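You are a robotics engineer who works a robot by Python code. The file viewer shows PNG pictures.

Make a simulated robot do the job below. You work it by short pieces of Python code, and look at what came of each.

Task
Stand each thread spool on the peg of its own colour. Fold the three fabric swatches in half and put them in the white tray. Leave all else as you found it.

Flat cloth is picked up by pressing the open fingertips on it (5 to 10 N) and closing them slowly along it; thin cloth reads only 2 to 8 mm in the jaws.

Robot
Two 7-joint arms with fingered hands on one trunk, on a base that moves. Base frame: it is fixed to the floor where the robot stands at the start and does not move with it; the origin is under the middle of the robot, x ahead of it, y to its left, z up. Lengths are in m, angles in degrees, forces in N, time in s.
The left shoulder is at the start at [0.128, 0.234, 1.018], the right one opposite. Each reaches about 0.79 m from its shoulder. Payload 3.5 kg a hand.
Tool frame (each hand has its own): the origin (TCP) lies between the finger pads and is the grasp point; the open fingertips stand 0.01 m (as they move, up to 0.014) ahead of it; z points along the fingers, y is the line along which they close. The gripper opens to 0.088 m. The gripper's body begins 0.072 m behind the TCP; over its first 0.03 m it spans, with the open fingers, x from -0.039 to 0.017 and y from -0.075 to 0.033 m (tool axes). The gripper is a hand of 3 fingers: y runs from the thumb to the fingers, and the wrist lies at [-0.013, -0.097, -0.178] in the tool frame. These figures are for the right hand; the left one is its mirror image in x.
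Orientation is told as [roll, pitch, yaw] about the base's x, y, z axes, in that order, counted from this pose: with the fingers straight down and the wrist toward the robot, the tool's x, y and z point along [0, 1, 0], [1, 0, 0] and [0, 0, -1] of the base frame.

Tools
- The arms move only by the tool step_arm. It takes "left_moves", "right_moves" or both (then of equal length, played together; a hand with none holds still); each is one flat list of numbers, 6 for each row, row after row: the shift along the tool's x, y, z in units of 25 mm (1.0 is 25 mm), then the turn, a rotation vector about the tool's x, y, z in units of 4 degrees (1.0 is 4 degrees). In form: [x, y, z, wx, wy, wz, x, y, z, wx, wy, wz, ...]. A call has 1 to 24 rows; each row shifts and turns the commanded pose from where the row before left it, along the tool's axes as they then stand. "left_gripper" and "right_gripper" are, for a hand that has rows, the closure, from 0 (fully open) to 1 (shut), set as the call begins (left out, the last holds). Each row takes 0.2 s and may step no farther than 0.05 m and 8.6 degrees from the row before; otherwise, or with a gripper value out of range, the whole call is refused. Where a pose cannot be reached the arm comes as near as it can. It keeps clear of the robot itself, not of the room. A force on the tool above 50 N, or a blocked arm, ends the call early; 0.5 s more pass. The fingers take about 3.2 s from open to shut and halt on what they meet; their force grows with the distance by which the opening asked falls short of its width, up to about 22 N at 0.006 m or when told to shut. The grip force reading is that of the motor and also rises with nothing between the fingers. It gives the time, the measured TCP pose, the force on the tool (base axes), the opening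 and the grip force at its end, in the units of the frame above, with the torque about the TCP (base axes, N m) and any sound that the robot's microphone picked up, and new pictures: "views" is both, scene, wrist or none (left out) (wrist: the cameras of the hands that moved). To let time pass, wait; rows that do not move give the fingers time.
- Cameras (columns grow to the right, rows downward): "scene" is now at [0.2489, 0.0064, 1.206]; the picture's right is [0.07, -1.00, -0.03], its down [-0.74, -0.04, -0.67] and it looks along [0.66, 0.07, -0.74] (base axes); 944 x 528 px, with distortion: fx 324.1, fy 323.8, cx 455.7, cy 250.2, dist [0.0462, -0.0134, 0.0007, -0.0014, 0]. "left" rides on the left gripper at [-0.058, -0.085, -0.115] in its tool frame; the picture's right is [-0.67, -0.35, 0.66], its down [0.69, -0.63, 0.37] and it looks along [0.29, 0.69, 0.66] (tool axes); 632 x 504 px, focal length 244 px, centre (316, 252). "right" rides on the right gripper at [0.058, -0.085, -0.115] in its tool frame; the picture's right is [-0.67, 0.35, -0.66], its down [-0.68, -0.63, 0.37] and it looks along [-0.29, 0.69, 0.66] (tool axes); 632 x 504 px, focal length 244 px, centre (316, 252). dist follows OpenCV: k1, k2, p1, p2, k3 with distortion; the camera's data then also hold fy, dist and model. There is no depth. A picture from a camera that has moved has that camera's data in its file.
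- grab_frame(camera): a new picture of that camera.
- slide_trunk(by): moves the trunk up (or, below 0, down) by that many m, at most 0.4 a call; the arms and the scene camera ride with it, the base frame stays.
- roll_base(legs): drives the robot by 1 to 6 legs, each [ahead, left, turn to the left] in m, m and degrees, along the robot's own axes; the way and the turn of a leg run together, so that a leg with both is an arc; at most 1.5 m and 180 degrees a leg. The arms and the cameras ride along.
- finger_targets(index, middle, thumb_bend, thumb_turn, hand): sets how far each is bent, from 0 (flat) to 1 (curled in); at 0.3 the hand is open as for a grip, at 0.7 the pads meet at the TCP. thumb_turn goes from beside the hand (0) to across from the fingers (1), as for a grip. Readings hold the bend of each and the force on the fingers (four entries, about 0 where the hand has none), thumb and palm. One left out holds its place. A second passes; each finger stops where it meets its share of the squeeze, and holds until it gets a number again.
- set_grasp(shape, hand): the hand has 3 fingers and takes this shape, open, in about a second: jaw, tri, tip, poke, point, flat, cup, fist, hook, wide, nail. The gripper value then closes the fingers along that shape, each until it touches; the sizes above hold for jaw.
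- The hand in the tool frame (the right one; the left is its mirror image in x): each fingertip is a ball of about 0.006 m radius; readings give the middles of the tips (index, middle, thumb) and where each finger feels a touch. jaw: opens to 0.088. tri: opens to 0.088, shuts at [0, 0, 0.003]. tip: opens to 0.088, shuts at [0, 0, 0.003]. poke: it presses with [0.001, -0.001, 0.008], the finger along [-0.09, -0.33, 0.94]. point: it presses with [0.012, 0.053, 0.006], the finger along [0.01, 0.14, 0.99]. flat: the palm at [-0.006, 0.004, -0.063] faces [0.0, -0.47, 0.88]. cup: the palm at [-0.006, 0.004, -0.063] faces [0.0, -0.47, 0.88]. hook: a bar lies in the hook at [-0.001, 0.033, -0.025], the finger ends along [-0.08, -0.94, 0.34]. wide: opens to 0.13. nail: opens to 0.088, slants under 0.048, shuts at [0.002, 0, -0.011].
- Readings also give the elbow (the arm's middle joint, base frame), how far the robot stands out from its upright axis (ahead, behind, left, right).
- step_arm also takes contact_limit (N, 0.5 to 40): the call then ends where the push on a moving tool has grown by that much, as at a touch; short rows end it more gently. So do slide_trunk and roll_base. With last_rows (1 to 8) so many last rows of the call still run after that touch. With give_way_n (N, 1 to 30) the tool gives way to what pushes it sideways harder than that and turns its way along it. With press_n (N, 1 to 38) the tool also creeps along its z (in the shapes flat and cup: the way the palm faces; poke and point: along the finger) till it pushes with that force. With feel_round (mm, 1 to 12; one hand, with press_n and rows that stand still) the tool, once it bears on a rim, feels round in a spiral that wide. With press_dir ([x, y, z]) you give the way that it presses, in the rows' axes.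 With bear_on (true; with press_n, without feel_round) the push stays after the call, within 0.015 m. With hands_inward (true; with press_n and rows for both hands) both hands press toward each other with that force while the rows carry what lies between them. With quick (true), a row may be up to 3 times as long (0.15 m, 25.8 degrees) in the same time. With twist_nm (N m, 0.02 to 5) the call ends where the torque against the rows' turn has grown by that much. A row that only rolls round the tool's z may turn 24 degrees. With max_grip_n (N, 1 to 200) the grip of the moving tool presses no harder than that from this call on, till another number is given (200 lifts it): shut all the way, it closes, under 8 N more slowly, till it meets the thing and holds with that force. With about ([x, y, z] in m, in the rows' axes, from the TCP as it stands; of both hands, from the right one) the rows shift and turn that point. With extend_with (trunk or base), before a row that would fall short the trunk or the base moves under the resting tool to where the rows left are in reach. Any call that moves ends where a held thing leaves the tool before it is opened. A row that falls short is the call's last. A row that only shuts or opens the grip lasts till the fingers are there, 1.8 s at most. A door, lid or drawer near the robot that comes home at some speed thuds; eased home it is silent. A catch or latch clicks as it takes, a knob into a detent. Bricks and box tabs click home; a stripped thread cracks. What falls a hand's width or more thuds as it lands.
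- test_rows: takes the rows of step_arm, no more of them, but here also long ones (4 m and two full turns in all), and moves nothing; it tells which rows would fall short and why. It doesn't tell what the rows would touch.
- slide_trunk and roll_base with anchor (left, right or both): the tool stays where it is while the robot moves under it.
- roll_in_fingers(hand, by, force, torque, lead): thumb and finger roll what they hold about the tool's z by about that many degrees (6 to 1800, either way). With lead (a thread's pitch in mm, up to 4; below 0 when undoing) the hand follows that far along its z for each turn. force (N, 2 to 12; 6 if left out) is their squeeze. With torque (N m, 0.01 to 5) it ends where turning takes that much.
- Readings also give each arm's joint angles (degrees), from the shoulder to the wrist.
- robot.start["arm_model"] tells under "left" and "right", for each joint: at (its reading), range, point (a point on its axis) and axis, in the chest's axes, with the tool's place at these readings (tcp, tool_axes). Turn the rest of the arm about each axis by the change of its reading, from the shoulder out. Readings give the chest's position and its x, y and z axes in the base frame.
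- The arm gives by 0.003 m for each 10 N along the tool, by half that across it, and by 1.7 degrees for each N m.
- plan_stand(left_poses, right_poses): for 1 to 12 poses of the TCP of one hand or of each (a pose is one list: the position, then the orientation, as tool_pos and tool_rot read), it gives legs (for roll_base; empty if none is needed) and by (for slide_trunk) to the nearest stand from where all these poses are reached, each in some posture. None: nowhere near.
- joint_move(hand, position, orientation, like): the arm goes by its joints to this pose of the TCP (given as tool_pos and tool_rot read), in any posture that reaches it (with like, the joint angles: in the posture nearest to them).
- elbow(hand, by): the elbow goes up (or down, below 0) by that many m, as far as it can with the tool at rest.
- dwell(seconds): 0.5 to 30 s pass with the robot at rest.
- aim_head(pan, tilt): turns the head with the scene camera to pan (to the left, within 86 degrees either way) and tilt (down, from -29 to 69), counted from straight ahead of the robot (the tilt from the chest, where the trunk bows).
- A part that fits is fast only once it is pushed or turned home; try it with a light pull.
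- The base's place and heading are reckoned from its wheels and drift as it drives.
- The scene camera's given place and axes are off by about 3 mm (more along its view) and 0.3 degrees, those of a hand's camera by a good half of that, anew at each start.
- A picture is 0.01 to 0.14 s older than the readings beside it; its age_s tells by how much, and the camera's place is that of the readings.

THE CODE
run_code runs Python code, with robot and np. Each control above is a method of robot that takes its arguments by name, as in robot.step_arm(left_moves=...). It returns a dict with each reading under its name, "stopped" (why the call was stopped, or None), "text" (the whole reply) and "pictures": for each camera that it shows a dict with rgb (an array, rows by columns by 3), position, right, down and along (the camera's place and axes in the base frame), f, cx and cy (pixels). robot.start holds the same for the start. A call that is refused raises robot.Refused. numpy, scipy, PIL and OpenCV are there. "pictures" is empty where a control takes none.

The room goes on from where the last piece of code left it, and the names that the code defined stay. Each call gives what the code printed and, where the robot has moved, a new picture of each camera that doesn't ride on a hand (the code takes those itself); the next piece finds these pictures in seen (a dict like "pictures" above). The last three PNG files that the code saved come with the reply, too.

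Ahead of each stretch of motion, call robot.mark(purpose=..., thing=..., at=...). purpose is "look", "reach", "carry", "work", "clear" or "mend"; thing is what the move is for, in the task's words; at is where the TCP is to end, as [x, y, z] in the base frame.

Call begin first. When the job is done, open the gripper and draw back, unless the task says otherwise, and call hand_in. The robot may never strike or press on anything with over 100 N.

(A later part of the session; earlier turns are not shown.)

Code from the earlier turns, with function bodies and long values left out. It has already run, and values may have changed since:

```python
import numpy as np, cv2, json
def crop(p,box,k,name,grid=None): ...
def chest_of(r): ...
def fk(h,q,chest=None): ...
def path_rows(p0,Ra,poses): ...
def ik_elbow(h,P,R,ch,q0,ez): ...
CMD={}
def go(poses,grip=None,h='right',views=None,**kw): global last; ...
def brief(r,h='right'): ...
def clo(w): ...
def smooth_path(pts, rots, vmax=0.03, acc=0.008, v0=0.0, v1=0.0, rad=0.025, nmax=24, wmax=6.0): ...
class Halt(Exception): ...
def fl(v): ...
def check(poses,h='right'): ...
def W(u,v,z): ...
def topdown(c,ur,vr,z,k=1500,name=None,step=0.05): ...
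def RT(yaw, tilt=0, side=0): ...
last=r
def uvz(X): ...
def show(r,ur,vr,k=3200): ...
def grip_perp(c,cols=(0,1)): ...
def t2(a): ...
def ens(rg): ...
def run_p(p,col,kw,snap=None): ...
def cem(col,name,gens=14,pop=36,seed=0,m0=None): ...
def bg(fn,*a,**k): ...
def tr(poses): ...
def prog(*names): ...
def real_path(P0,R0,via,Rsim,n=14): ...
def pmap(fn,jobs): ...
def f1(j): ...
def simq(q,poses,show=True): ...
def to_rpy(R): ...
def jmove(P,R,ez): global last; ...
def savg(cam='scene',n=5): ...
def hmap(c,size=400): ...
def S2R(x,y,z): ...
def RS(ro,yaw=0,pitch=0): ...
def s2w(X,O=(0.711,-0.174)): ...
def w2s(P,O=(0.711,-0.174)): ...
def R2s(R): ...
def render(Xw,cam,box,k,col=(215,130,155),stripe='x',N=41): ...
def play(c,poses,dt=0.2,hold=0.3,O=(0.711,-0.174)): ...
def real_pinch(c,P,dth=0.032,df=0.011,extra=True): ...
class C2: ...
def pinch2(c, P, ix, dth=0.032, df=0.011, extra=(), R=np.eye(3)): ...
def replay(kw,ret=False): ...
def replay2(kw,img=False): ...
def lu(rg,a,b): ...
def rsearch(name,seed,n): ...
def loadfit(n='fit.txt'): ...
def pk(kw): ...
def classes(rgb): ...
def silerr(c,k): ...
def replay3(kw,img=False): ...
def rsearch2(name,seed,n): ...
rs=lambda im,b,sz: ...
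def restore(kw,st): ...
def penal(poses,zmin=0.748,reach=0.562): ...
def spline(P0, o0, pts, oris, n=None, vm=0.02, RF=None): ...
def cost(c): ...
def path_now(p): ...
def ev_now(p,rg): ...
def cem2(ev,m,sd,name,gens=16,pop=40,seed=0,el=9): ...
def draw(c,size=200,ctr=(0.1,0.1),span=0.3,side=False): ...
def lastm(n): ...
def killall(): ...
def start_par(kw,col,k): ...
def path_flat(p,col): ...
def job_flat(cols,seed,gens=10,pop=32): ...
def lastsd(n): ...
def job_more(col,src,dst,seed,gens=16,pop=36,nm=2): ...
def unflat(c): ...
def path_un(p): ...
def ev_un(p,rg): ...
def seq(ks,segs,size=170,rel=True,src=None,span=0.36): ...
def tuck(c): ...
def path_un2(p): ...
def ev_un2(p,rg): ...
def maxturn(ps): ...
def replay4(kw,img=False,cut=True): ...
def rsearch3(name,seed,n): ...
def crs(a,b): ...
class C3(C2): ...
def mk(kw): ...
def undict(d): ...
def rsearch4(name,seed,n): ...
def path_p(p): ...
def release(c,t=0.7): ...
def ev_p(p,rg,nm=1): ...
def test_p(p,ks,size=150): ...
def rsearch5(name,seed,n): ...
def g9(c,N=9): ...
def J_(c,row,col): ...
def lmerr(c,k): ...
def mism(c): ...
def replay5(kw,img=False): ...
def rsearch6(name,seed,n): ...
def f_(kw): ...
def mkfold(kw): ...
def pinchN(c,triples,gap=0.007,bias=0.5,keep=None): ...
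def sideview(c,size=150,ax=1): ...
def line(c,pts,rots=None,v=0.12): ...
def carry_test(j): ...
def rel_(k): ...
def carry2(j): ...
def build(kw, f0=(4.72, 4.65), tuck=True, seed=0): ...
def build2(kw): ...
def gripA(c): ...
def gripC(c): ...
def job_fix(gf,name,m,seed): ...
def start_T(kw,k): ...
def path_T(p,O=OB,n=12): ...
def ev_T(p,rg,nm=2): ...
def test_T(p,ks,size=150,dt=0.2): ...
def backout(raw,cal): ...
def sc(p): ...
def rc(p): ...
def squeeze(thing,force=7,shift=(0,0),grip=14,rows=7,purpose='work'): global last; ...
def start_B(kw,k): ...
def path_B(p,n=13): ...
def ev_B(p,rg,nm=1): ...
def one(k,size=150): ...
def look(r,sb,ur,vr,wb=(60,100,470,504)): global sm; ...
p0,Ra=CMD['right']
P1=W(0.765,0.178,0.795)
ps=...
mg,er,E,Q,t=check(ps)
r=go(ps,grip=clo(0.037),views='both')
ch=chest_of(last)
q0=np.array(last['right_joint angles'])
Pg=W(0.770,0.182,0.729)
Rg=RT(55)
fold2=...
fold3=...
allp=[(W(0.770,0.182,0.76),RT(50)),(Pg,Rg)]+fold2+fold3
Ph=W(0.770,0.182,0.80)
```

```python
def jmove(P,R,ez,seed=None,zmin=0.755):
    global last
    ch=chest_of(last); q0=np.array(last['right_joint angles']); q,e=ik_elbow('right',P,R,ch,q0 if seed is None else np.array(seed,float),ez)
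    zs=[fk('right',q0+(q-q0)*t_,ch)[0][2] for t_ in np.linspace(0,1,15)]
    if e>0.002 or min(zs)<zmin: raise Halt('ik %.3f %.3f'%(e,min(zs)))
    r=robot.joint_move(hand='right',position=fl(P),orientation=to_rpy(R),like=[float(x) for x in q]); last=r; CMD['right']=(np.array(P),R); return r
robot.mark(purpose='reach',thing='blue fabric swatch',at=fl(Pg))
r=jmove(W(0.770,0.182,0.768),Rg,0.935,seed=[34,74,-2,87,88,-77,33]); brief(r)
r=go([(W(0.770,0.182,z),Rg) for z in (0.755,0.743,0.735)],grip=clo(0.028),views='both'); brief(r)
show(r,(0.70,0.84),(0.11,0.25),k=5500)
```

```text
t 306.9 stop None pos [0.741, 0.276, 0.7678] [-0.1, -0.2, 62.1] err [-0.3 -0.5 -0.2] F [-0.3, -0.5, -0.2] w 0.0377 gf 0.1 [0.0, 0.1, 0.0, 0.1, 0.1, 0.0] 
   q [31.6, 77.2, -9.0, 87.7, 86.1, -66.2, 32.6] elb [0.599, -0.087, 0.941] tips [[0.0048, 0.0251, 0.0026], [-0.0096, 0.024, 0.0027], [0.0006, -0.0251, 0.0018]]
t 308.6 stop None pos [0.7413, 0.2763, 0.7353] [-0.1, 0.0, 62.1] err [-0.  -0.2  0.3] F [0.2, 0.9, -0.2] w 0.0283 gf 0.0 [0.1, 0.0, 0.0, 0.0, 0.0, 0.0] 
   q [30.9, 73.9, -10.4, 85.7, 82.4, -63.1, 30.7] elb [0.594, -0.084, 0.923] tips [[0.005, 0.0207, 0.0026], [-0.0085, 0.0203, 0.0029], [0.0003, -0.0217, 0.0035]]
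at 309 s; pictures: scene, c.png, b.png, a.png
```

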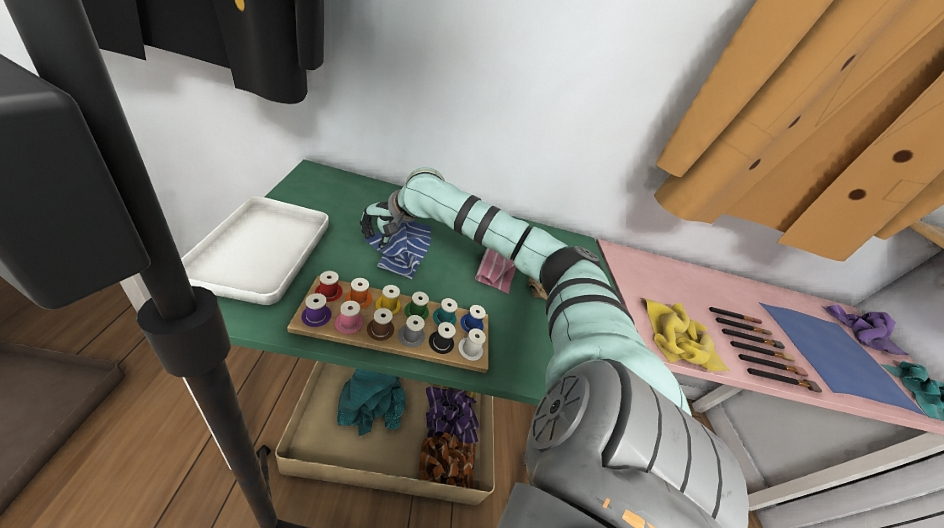

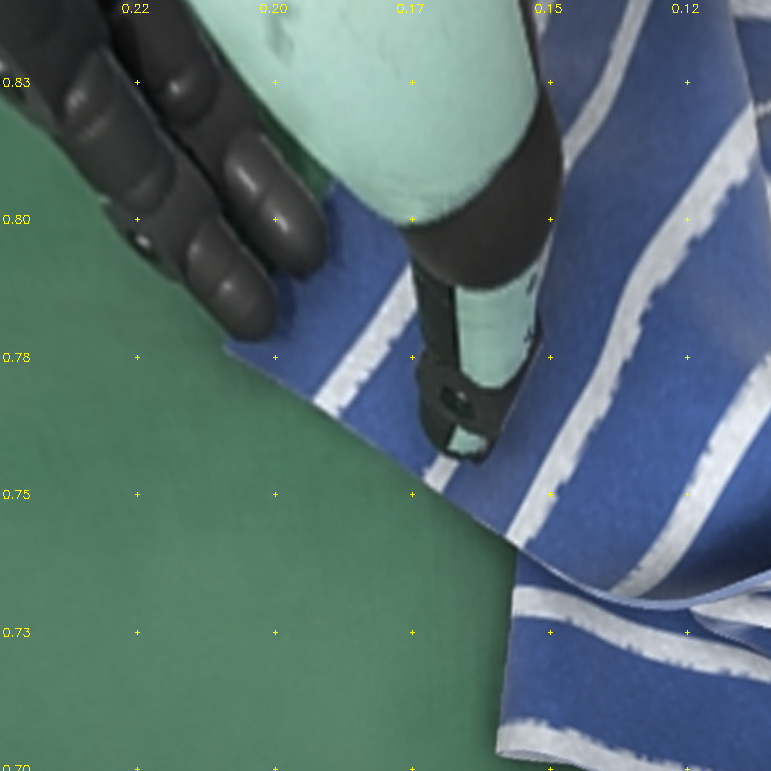

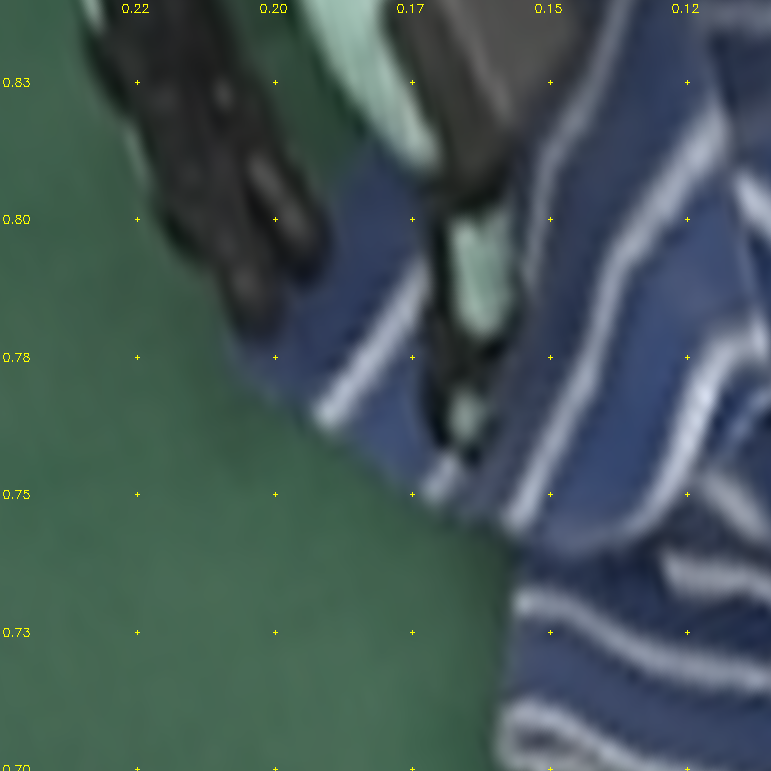

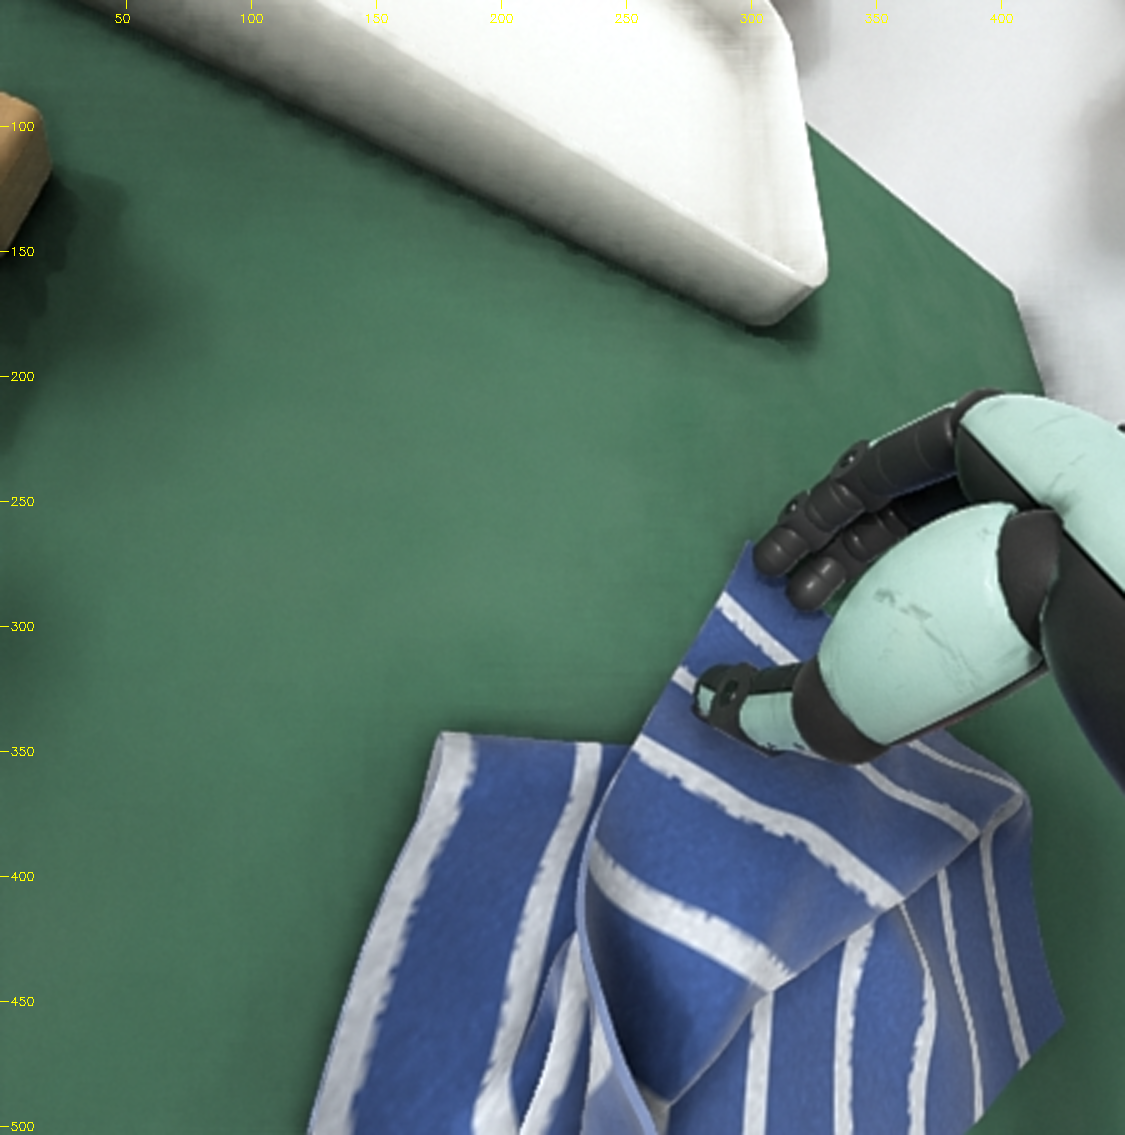

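```python
import inspect
print(CMD['right'])
print(len(fold2), len(fold3))
for p,R in fold2+fold3: print(np.round(uvz(p),3))
```

```text
(array([0.7413, 0.2765, 0.735 ]), array([[-0.8842,  0.4671,  0.    ],
       [ 0.4671,  0.8842,  0.    ],
       [ 0.    ,  0.    , -1.    ]]))
18 8
[0.771 0.182 0.73 ]
[0.773 0.184 0.732]
[0.776 0.186 0.736]
[0.78  0.19  0.742]
[0.785 0.194 0.749]
[0.792 0.198 0.757]
[0.801 0.2   0.765]
[0.81  0.202 0.772]
[0.82  0.201 0.779]
[0.83  0.2   0.785]
[0.84  0.197 0.791]
[0.849 0.192 0.797]
[0.856 0.184 0.802]
[0.861 0.177 0.806]
[0.864 0.171 0.809]
[0.866 0.166 0.81 ]
[0.868 0.163 0.812]
[0.868 0.162 0.812]
[0.868 0.159 0.811]
[0.868 0.151 0.809]
[0.867 0.139 0.804]
[0.866 0.124 0.795]
[0.864 0.111 0.784]
[0.863 0.102 0.774]
[0.862 0.097 0.767]
[0.862 0.095 0.765]
at 309 s; pictures: none, as the robot has not moved
```

```python
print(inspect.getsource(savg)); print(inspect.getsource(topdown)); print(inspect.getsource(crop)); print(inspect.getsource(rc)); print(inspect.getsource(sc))
w=robot.grab_frame(camera='right')
print(type(w), w.keys() if isinstance(w,dict) else '')
wp=w['pictures']['right']
sm=savg()
crop(wp,(0,0,632,504),2,'a.png',50)
crop(sm,(0,0,944,528),1.6,'b.png',100)
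topdown(rc(wp),(0.66,0.92),(0.03,0.29),0.722,3200,'c.png',step=0.025)
```

```text
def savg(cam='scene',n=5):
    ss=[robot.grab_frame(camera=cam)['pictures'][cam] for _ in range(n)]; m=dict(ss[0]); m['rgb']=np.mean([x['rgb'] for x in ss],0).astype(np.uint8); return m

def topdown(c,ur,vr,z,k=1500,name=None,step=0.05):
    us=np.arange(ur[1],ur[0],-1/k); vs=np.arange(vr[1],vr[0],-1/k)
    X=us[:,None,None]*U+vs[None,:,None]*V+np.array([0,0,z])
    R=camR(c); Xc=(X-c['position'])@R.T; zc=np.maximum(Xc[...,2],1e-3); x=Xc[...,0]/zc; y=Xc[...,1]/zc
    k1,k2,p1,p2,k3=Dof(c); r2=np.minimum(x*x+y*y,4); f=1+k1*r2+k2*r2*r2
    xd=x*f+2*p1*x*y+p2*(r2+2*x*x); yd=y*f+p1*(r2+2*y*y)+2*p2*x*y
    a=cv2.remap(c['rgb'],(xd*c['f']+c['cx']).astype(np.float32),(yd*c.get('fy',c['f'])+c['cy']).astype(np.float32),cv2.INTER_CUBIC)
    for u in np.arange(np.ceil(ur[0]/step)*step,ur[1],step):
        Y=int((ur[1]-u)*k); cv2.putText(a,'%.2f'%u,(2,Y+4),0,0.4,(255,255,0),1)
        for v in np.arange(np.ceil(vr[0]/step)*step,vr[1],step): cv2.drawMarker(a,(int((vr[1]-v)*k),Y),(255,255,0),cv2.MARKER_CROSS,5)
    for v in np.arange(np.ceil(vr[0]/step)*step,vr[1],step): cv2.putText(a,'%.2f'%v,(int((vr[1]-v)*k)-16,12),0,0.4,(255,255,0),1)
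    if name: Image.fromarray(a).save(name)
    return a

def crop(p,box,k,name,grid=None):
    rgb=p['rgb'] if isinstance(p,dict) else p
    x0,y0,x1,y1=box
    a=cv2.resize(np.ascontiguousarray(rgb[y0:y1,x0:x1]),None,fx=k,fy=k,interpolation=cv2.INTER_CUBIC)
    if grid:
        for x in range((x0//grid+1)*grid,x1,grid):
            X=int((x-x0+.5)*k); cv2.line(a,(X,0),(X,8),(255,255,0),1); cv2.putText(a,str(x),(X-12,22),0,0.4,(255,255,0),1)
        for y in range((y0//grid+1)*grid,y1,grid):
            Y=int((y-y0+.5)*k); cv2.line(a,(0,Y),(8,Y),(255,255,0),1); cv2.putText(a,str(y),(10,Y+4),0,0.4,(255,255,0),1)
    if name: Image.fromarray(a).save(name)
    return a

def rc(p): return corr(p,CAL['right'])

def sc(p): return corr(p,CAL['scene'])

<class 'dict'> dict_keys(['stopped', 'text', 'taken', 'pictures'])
at 309 s; pictures: a.png, b.png, c.png
```

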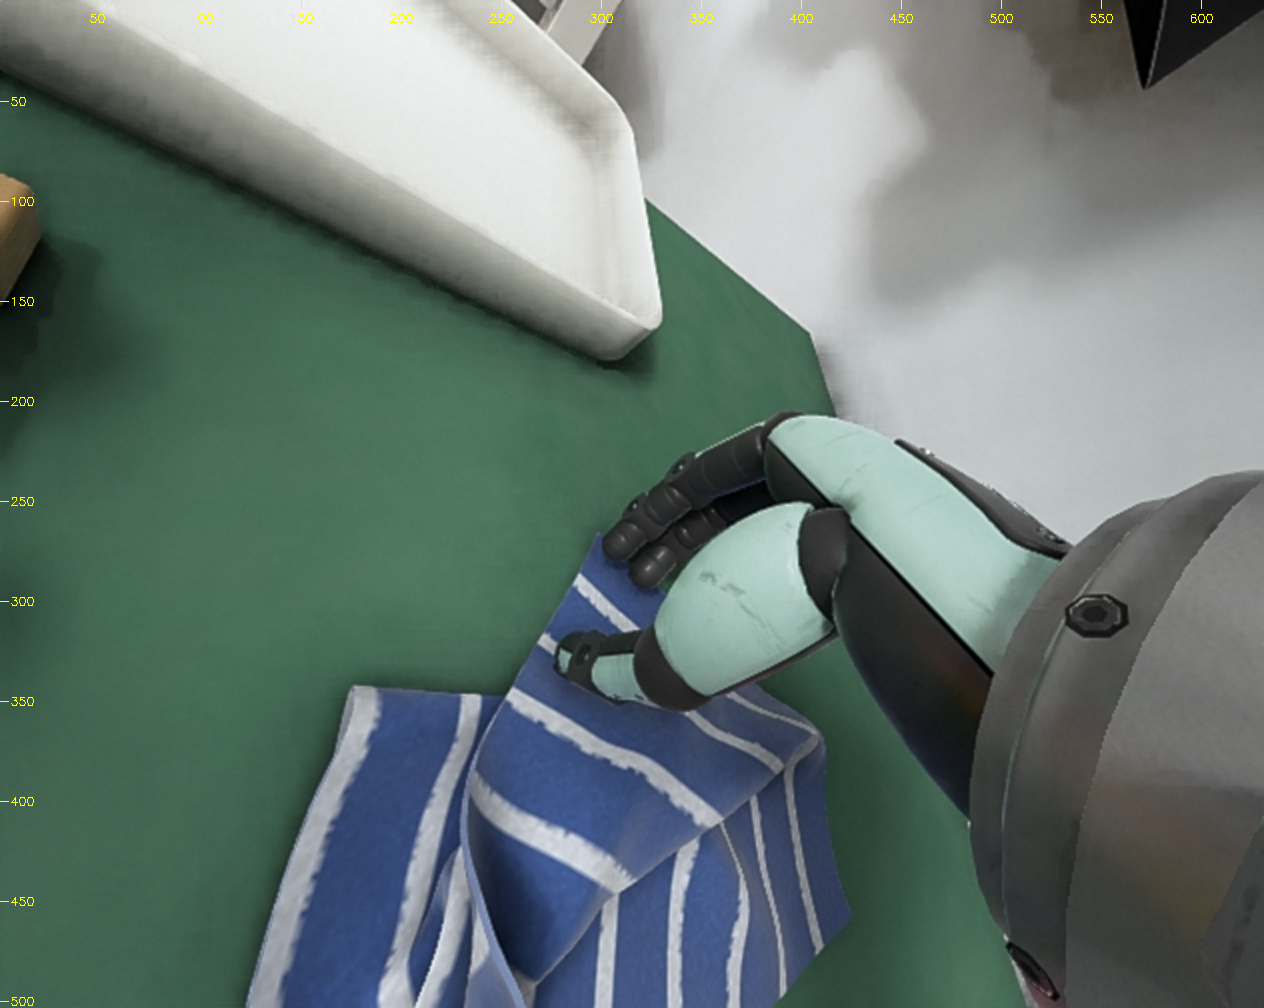

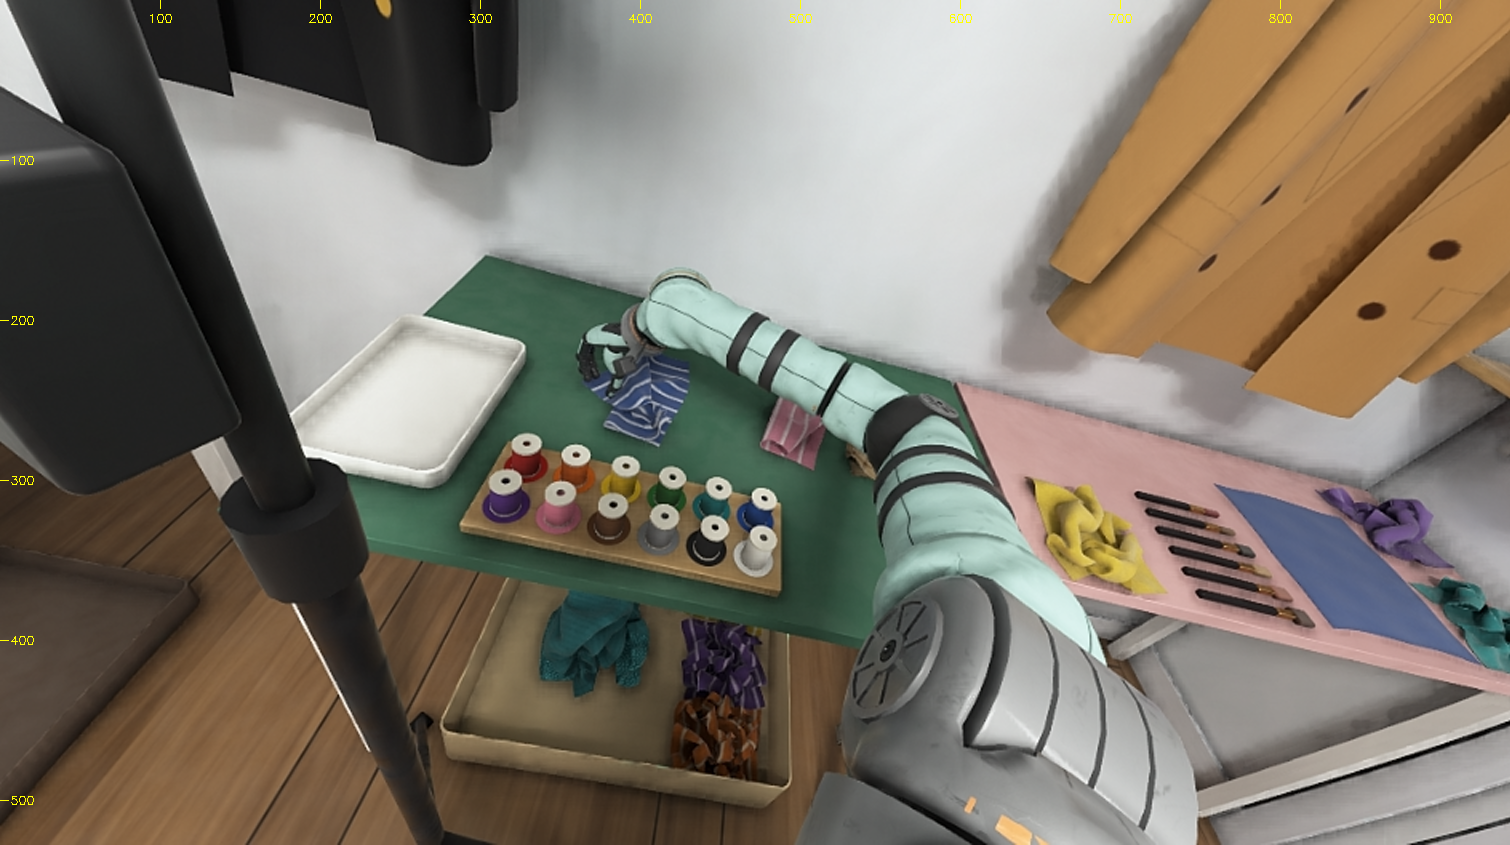

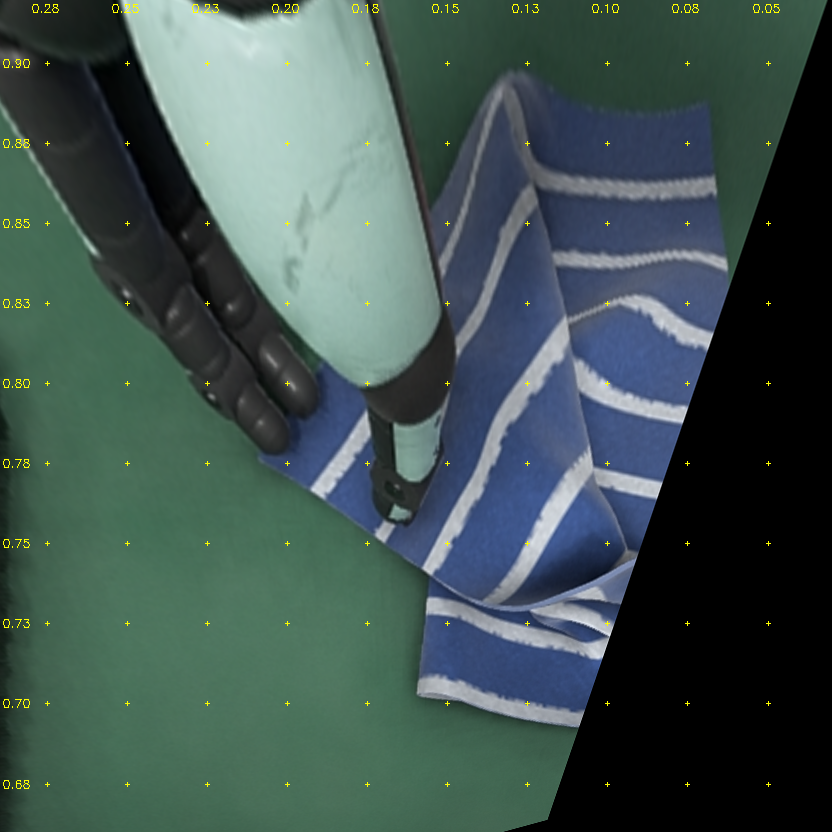

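```python
r=squeeze('blue fabric swatch',force=6,grip=11,rows=6,shift=(-0.001,-0.0015))
show(r,(0.66,0.92),(0.03,0.29))
```

```text
pressed at z 0.7311 [0.9, 1.0, 2.0]
t 312.7 stop None pos [0.7392, 0.2757, 0.7298] [-0.1, -0.1, 62.1] err [0.  0.  2.6] F [-1.3, -0.7, 5.9] w 0.0 gf 10.8 [0.0, 0.1, 0.0, 0.0, 0.0, 0.0] 
   q [30.5, 73.3, -10.7, 85.7, 81.6, -62.3, 30.5] elb [0.593, -0.084, 0.92] tips [[0.0021, -0.0024, 0.001], [-0.0093, -0.0019, 0.002], [-0.0005, -0.009, 0.0014]]
at 313 s; pictures: scene, c.png, b.png, a.png
```

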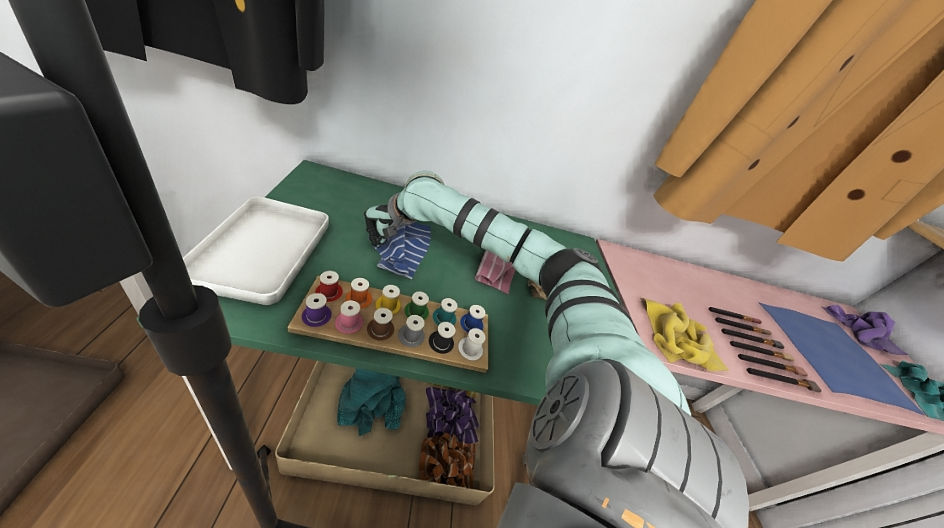

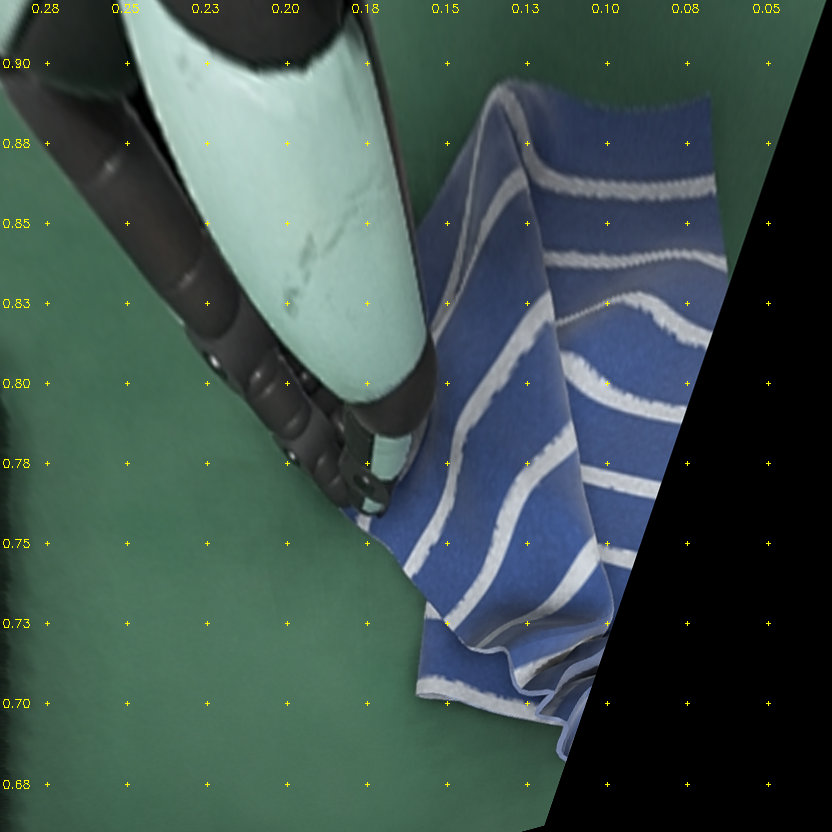

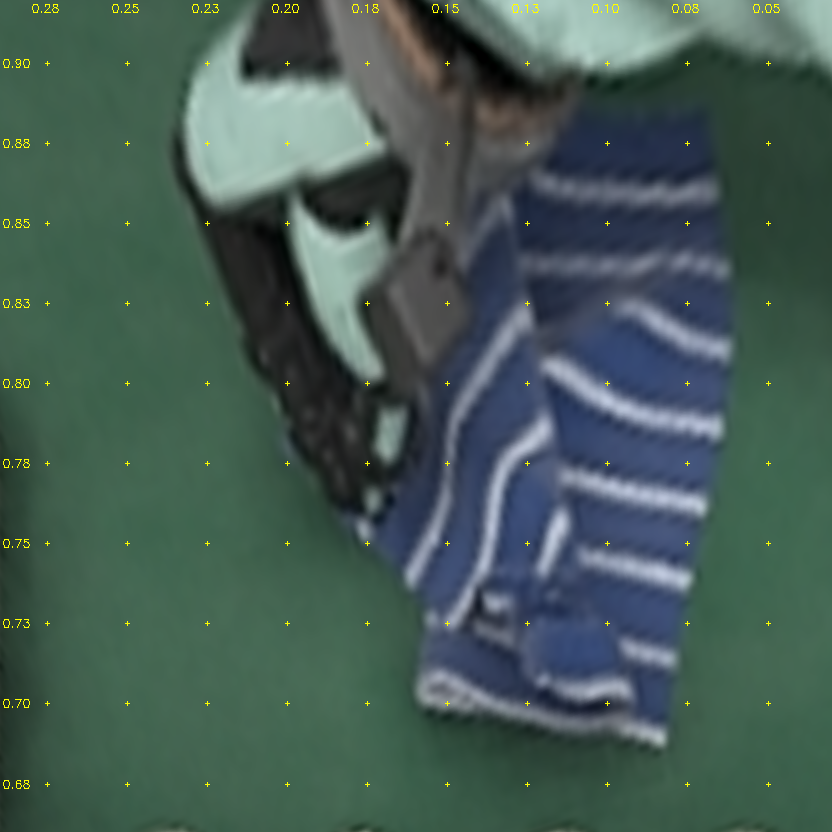

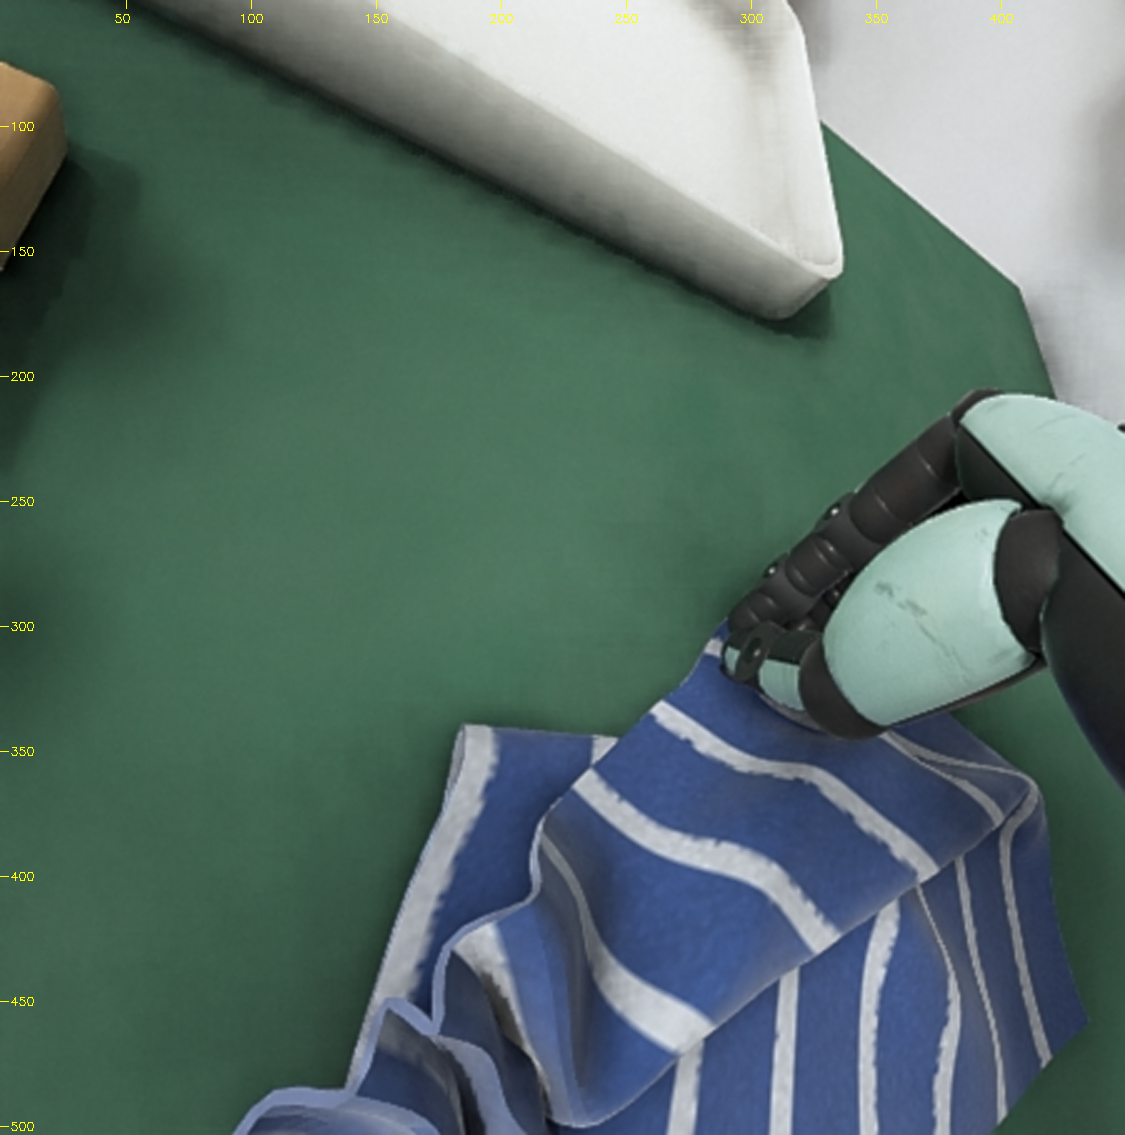

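```python
P0,R0=CMD['right']; print(uvz(P0))
d=P0-Pg; d[2]=0
ps=[(p+d*max(0,1-i/8),R) for i,(p,R) in enumerate(fold2)]
mg,er,E,Q,t=check(ps); print(mg,er,E[-1],Q[-1],t,maxturn(ps))
robot.mark(purpose='work',thing='fold blue fabric swatch in half',at=fl(ps[-1][0]))
r=go(ps[:7],views='both'); brief(r)
show(r,(0.66,0.92),(0.03,0.29))
```

```text
[0.7678 0.1815 0.7272]
58.68121181864896 2.824542981662106e-07 [ 0.5961 -0.083   0.9324] [ 31.8004  74.3621   0.3928  73.4103  78.3298 -62.6276  83.9899] every row is in reach 5.82799672128601
t 314.0 stop stopped in row 5 (right hand): the held thing left the tool; the commanded pose is now the measured one pos [0.7547, 0.2876, 0.7459] [3.1, -0.7, 51.4] err [0. 0. 0.] F [-0.9, -0.3, -1.1] w 0.0 gf 11.2 [0.0, 0.0, 0.0, 0.1, 0.0, 0.0] 
   q [34.5, 73.1, -11.6, 83.7, 78.3, -65.6, 43.8] elb [0.596, -0.072, 0.924] tips [[0.0047, -0.0028, 0.0018], [-0.0093, -0.0034, 0.0024], [-0.0014, -0.0073, 0.0008]]
   | stopped in row 5 (right hand): the held thing left the tool; the commanded pose is now the measured one
at 314 s; pictures: scene, c.png, b.png, a.png
```

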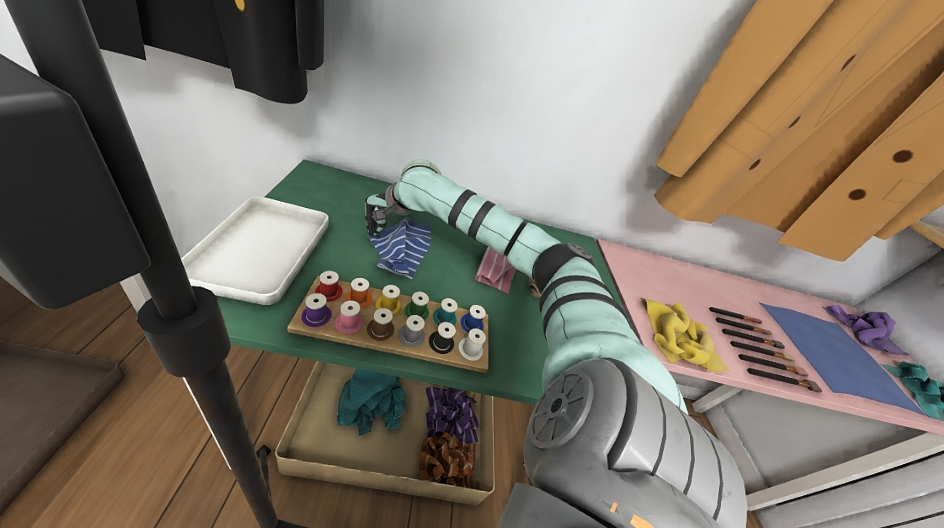

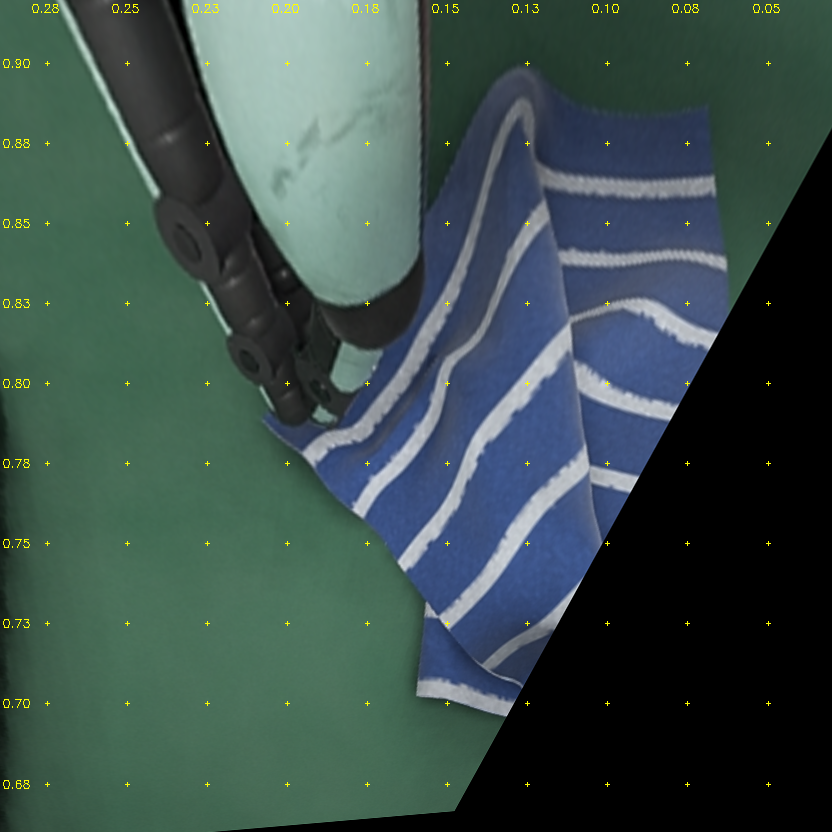

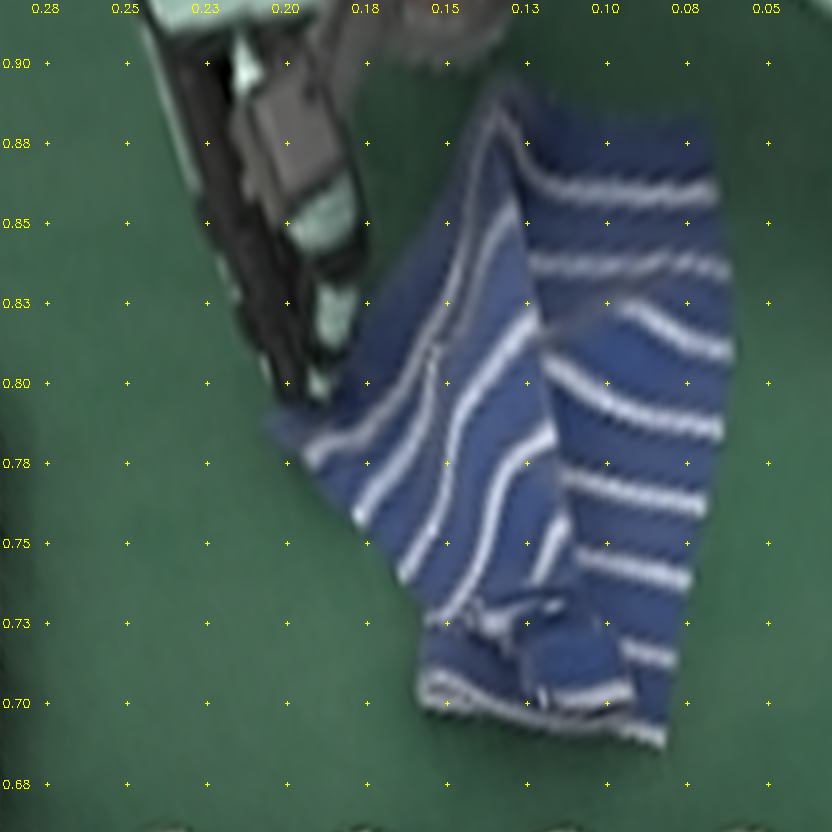

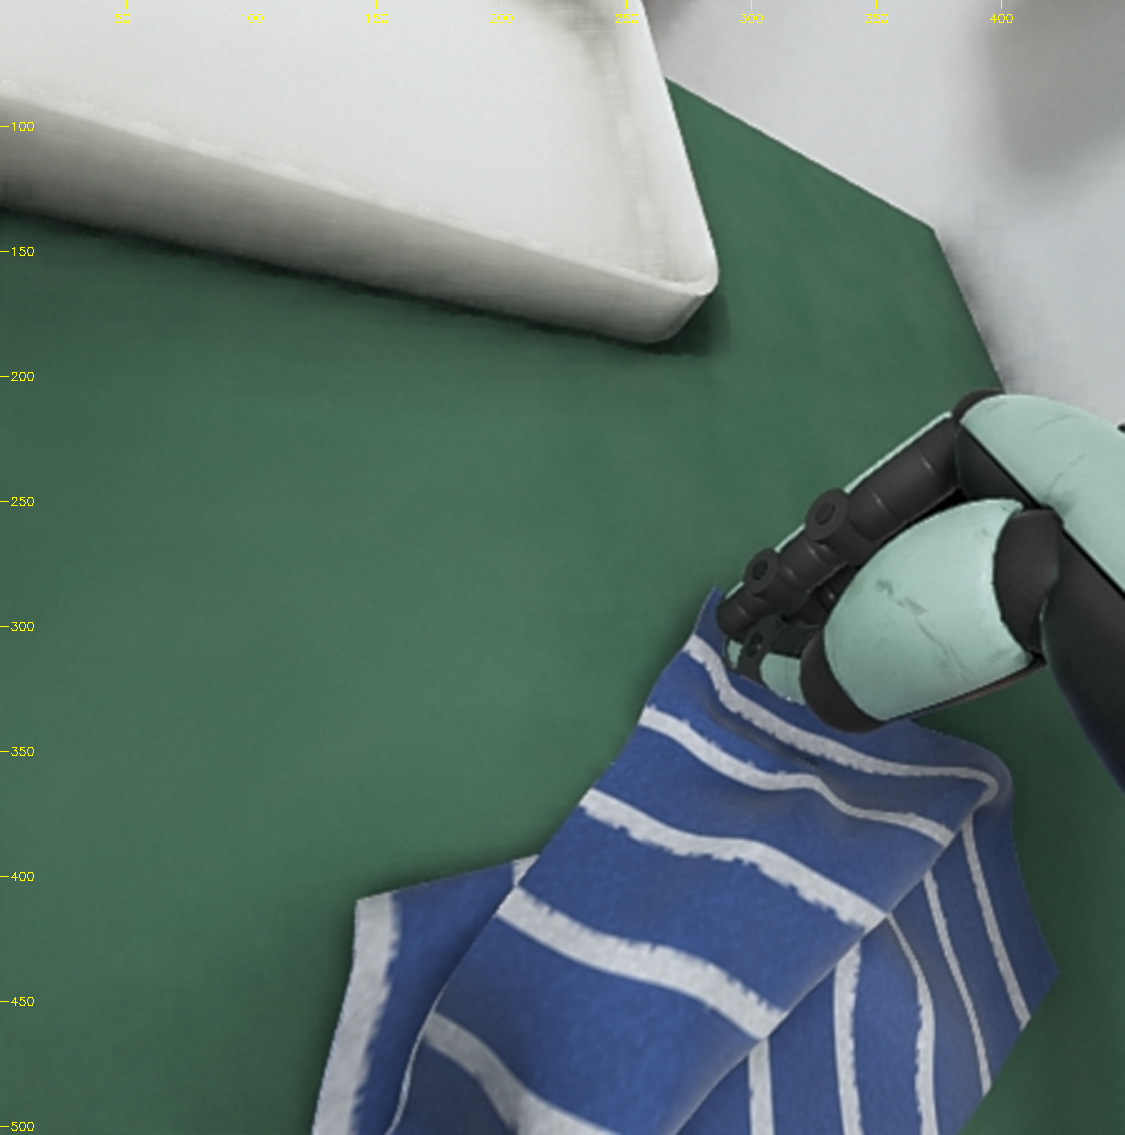

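```python
for k,v in list(globals().items()):
    if isinstance(v,dict) and 'right_fingertips' in v:
        print(k, v.get('time_s'), 'w',v['right_width'],'gf',v['right_finger_force'],v['right_finger forces'],v['right_fingertips'], np.round(uvz(np.array(v['right_tool_pos'])),3))
print(last['text'])
```

```text
r 314.0 w 0.0 gf 11.2 [0.0, 0.0, 0.0, 0.1, 0.0, 0.0] [[0.0047, -0.0028, 0.0018], [-0.0093, -0.0034, 0.0024], [-0.0014, -0.0073, 0.0008]] [0.785 0.191 0.746]
last 314.0 w 0.0 gf 11.2 [0.0, 0.0, 0.0, 0.1, 0.0, 0.0] [[0.0047, -0.0028, 0.0018], [-0.0093, -0.0034, 0.0024], [-0.0014, -0.0073, 0.0008]] [0.785 0.191 0.746]
OBB1 285.1 w 0.001 gf 21.9 [0.1, 0.0, 0.0, 0.1, 0.0, 0.0] [[0.0056, 0.0053, 0.002], [-0.0084, -0.0106, -0.0006], [0.0025, -0.0014, -0.0013]] [0.743 0.241 0.731]
time_s: 314.0
left_tool_pos: [0.12, 0.6462, 0.8853]
left_tool_rot: [-0.1, 0.2, 74.6]
left_contact_force: [-1.7, 0.4, -0.5]
left_wrist_torque: [-0.07, -0.13, -0.27]
left_width: 0.0876
left_finger_force: 0.1
left_shape: jaw
left_bend: [0.3, 0.3, 0.3, 0.97]
left_finger forces: [0.0, 0.0, 0.0, 0.0, 0.0, 0.1]
left_fingertips: [[-0.0053, 0.0492, 0.0025], [0.0088, 0.0502, 0.0028], [-0.0002, -0.0502, 0.0012]]
left_joint angles: [89.8, 63.0, -55.6, 94.6, 87.2, -96.9, 90.0]
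left_elbow: [-0.187, 0.456, 1.019]
right_tool_pos: [0.7547, 0.2876, 0.7459]
right_tool_rot: [3.1, -0.7, 51.4]
right_contact_force: [-0.9, -0.3, -1.1]
right_wrist_torque: [0.0, -0.25, -0.03]
right_width: 0.0
right_finger_force: 11.2
right_shape: jaw
right_bend: [0.72, 0.73, 0.67, 1.0]
right_finger forces: [0.0, 0.0, 0.0, 0.1, 0.0, 0.0]
right_fingertips: [[0.0047, -0.0028, 0.0018], [-0.0093, -0.0034, 0.0024], [-0.0014, -0.0073, 0.0008]]
right_joint angles: [34.5, 73.1, -11.6, 83.7, 78.3, -65.6, 43.8]
right_elbow: [0.596, -0.072, 0.924]
right joints allow a turn about the tool's z of: [120.0, -70.0]
trunk travel left (down, up): [-0.108, 0.347]
robot x, y, heading: [0.0395, -0.0522, 65.3]
stands out: [0.73, 0.26, 0.49, 0.58]
chest position: [0.0705, 0.0104, 1.0184]
chest axes: [[0.3975, 0.8621, -0.3142], [-0.908, 0.4189, 0.0008], [0.1323, 0.285, 0.9493]]
head pan, tilt: [-55.1, 29.9]
stopped in row 5 (right hand): the held thing left the tool; the commanded pose is now the measured one
at 314 s; pictures: none, as the robot has not moved
```

```python
def scan(o,name,d=0):
    if isinstance(o,dict):
        if 'right_fingertips' in o:
            print(name,o.get('time_s'),'w',o['right_width'],'gf',o['right_finger_force'],o['right_bend'],o['right_fingertips']); return
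        if d<2:
            for k,v in list(o.items())[:200]: scan(v,f'{name}[{k}]',d+1)
    elif isinstance(o,(list,tuple)) and d<2:
        for i,v in enumerate(o[:200]): scan(v,f'{name}[{i}]',d+1)
for k,v in list(globals().items()):
    if not k.startswith('__'): scan(v,k)
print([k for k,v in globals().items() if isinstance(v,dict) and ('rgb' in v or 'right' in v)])
sm=savg(); wm=savg('right')
topdown(sc(sm),(0.66,0.92),(0.03,0.29),0.722,3200,'b.png',step=0.025)
topdown(rc(wm),(0.72,0.87),(0.10,0.25),0.722,5500,'c.png',step=0.01)
crop(sm,(355,205,445,290),11,'a.png',10)
```

```text
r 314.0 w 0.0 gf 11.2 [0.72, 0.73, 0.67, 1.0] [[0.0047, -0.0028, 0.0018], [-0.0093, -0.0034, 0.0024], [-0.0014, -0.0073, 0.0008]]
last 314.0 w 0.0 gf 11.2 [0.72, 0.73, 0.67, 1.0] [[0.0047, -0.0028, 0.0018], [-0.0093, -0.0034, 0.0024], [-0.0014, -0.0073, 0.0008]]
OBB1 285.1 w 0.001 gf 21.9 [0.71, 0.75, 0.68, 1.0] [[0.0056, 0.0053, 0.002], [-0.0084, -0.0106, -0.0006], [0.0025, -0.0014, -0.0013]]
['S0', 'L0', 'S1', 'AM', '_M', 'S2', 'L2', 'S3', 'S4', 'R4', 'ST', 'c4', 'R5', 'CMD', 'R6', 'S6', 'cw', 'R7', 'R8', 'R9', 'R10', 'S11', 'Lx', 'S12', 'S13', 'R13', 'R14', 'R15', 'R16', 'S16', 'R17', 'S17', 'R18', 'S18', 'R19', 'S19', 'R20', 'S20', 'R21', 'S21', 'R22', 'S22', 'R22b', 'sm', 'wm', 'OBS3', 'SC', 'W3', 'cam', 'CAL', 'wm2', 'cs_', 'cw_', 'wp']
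at 314 s; pictures: b.png, c.png, a.png
```

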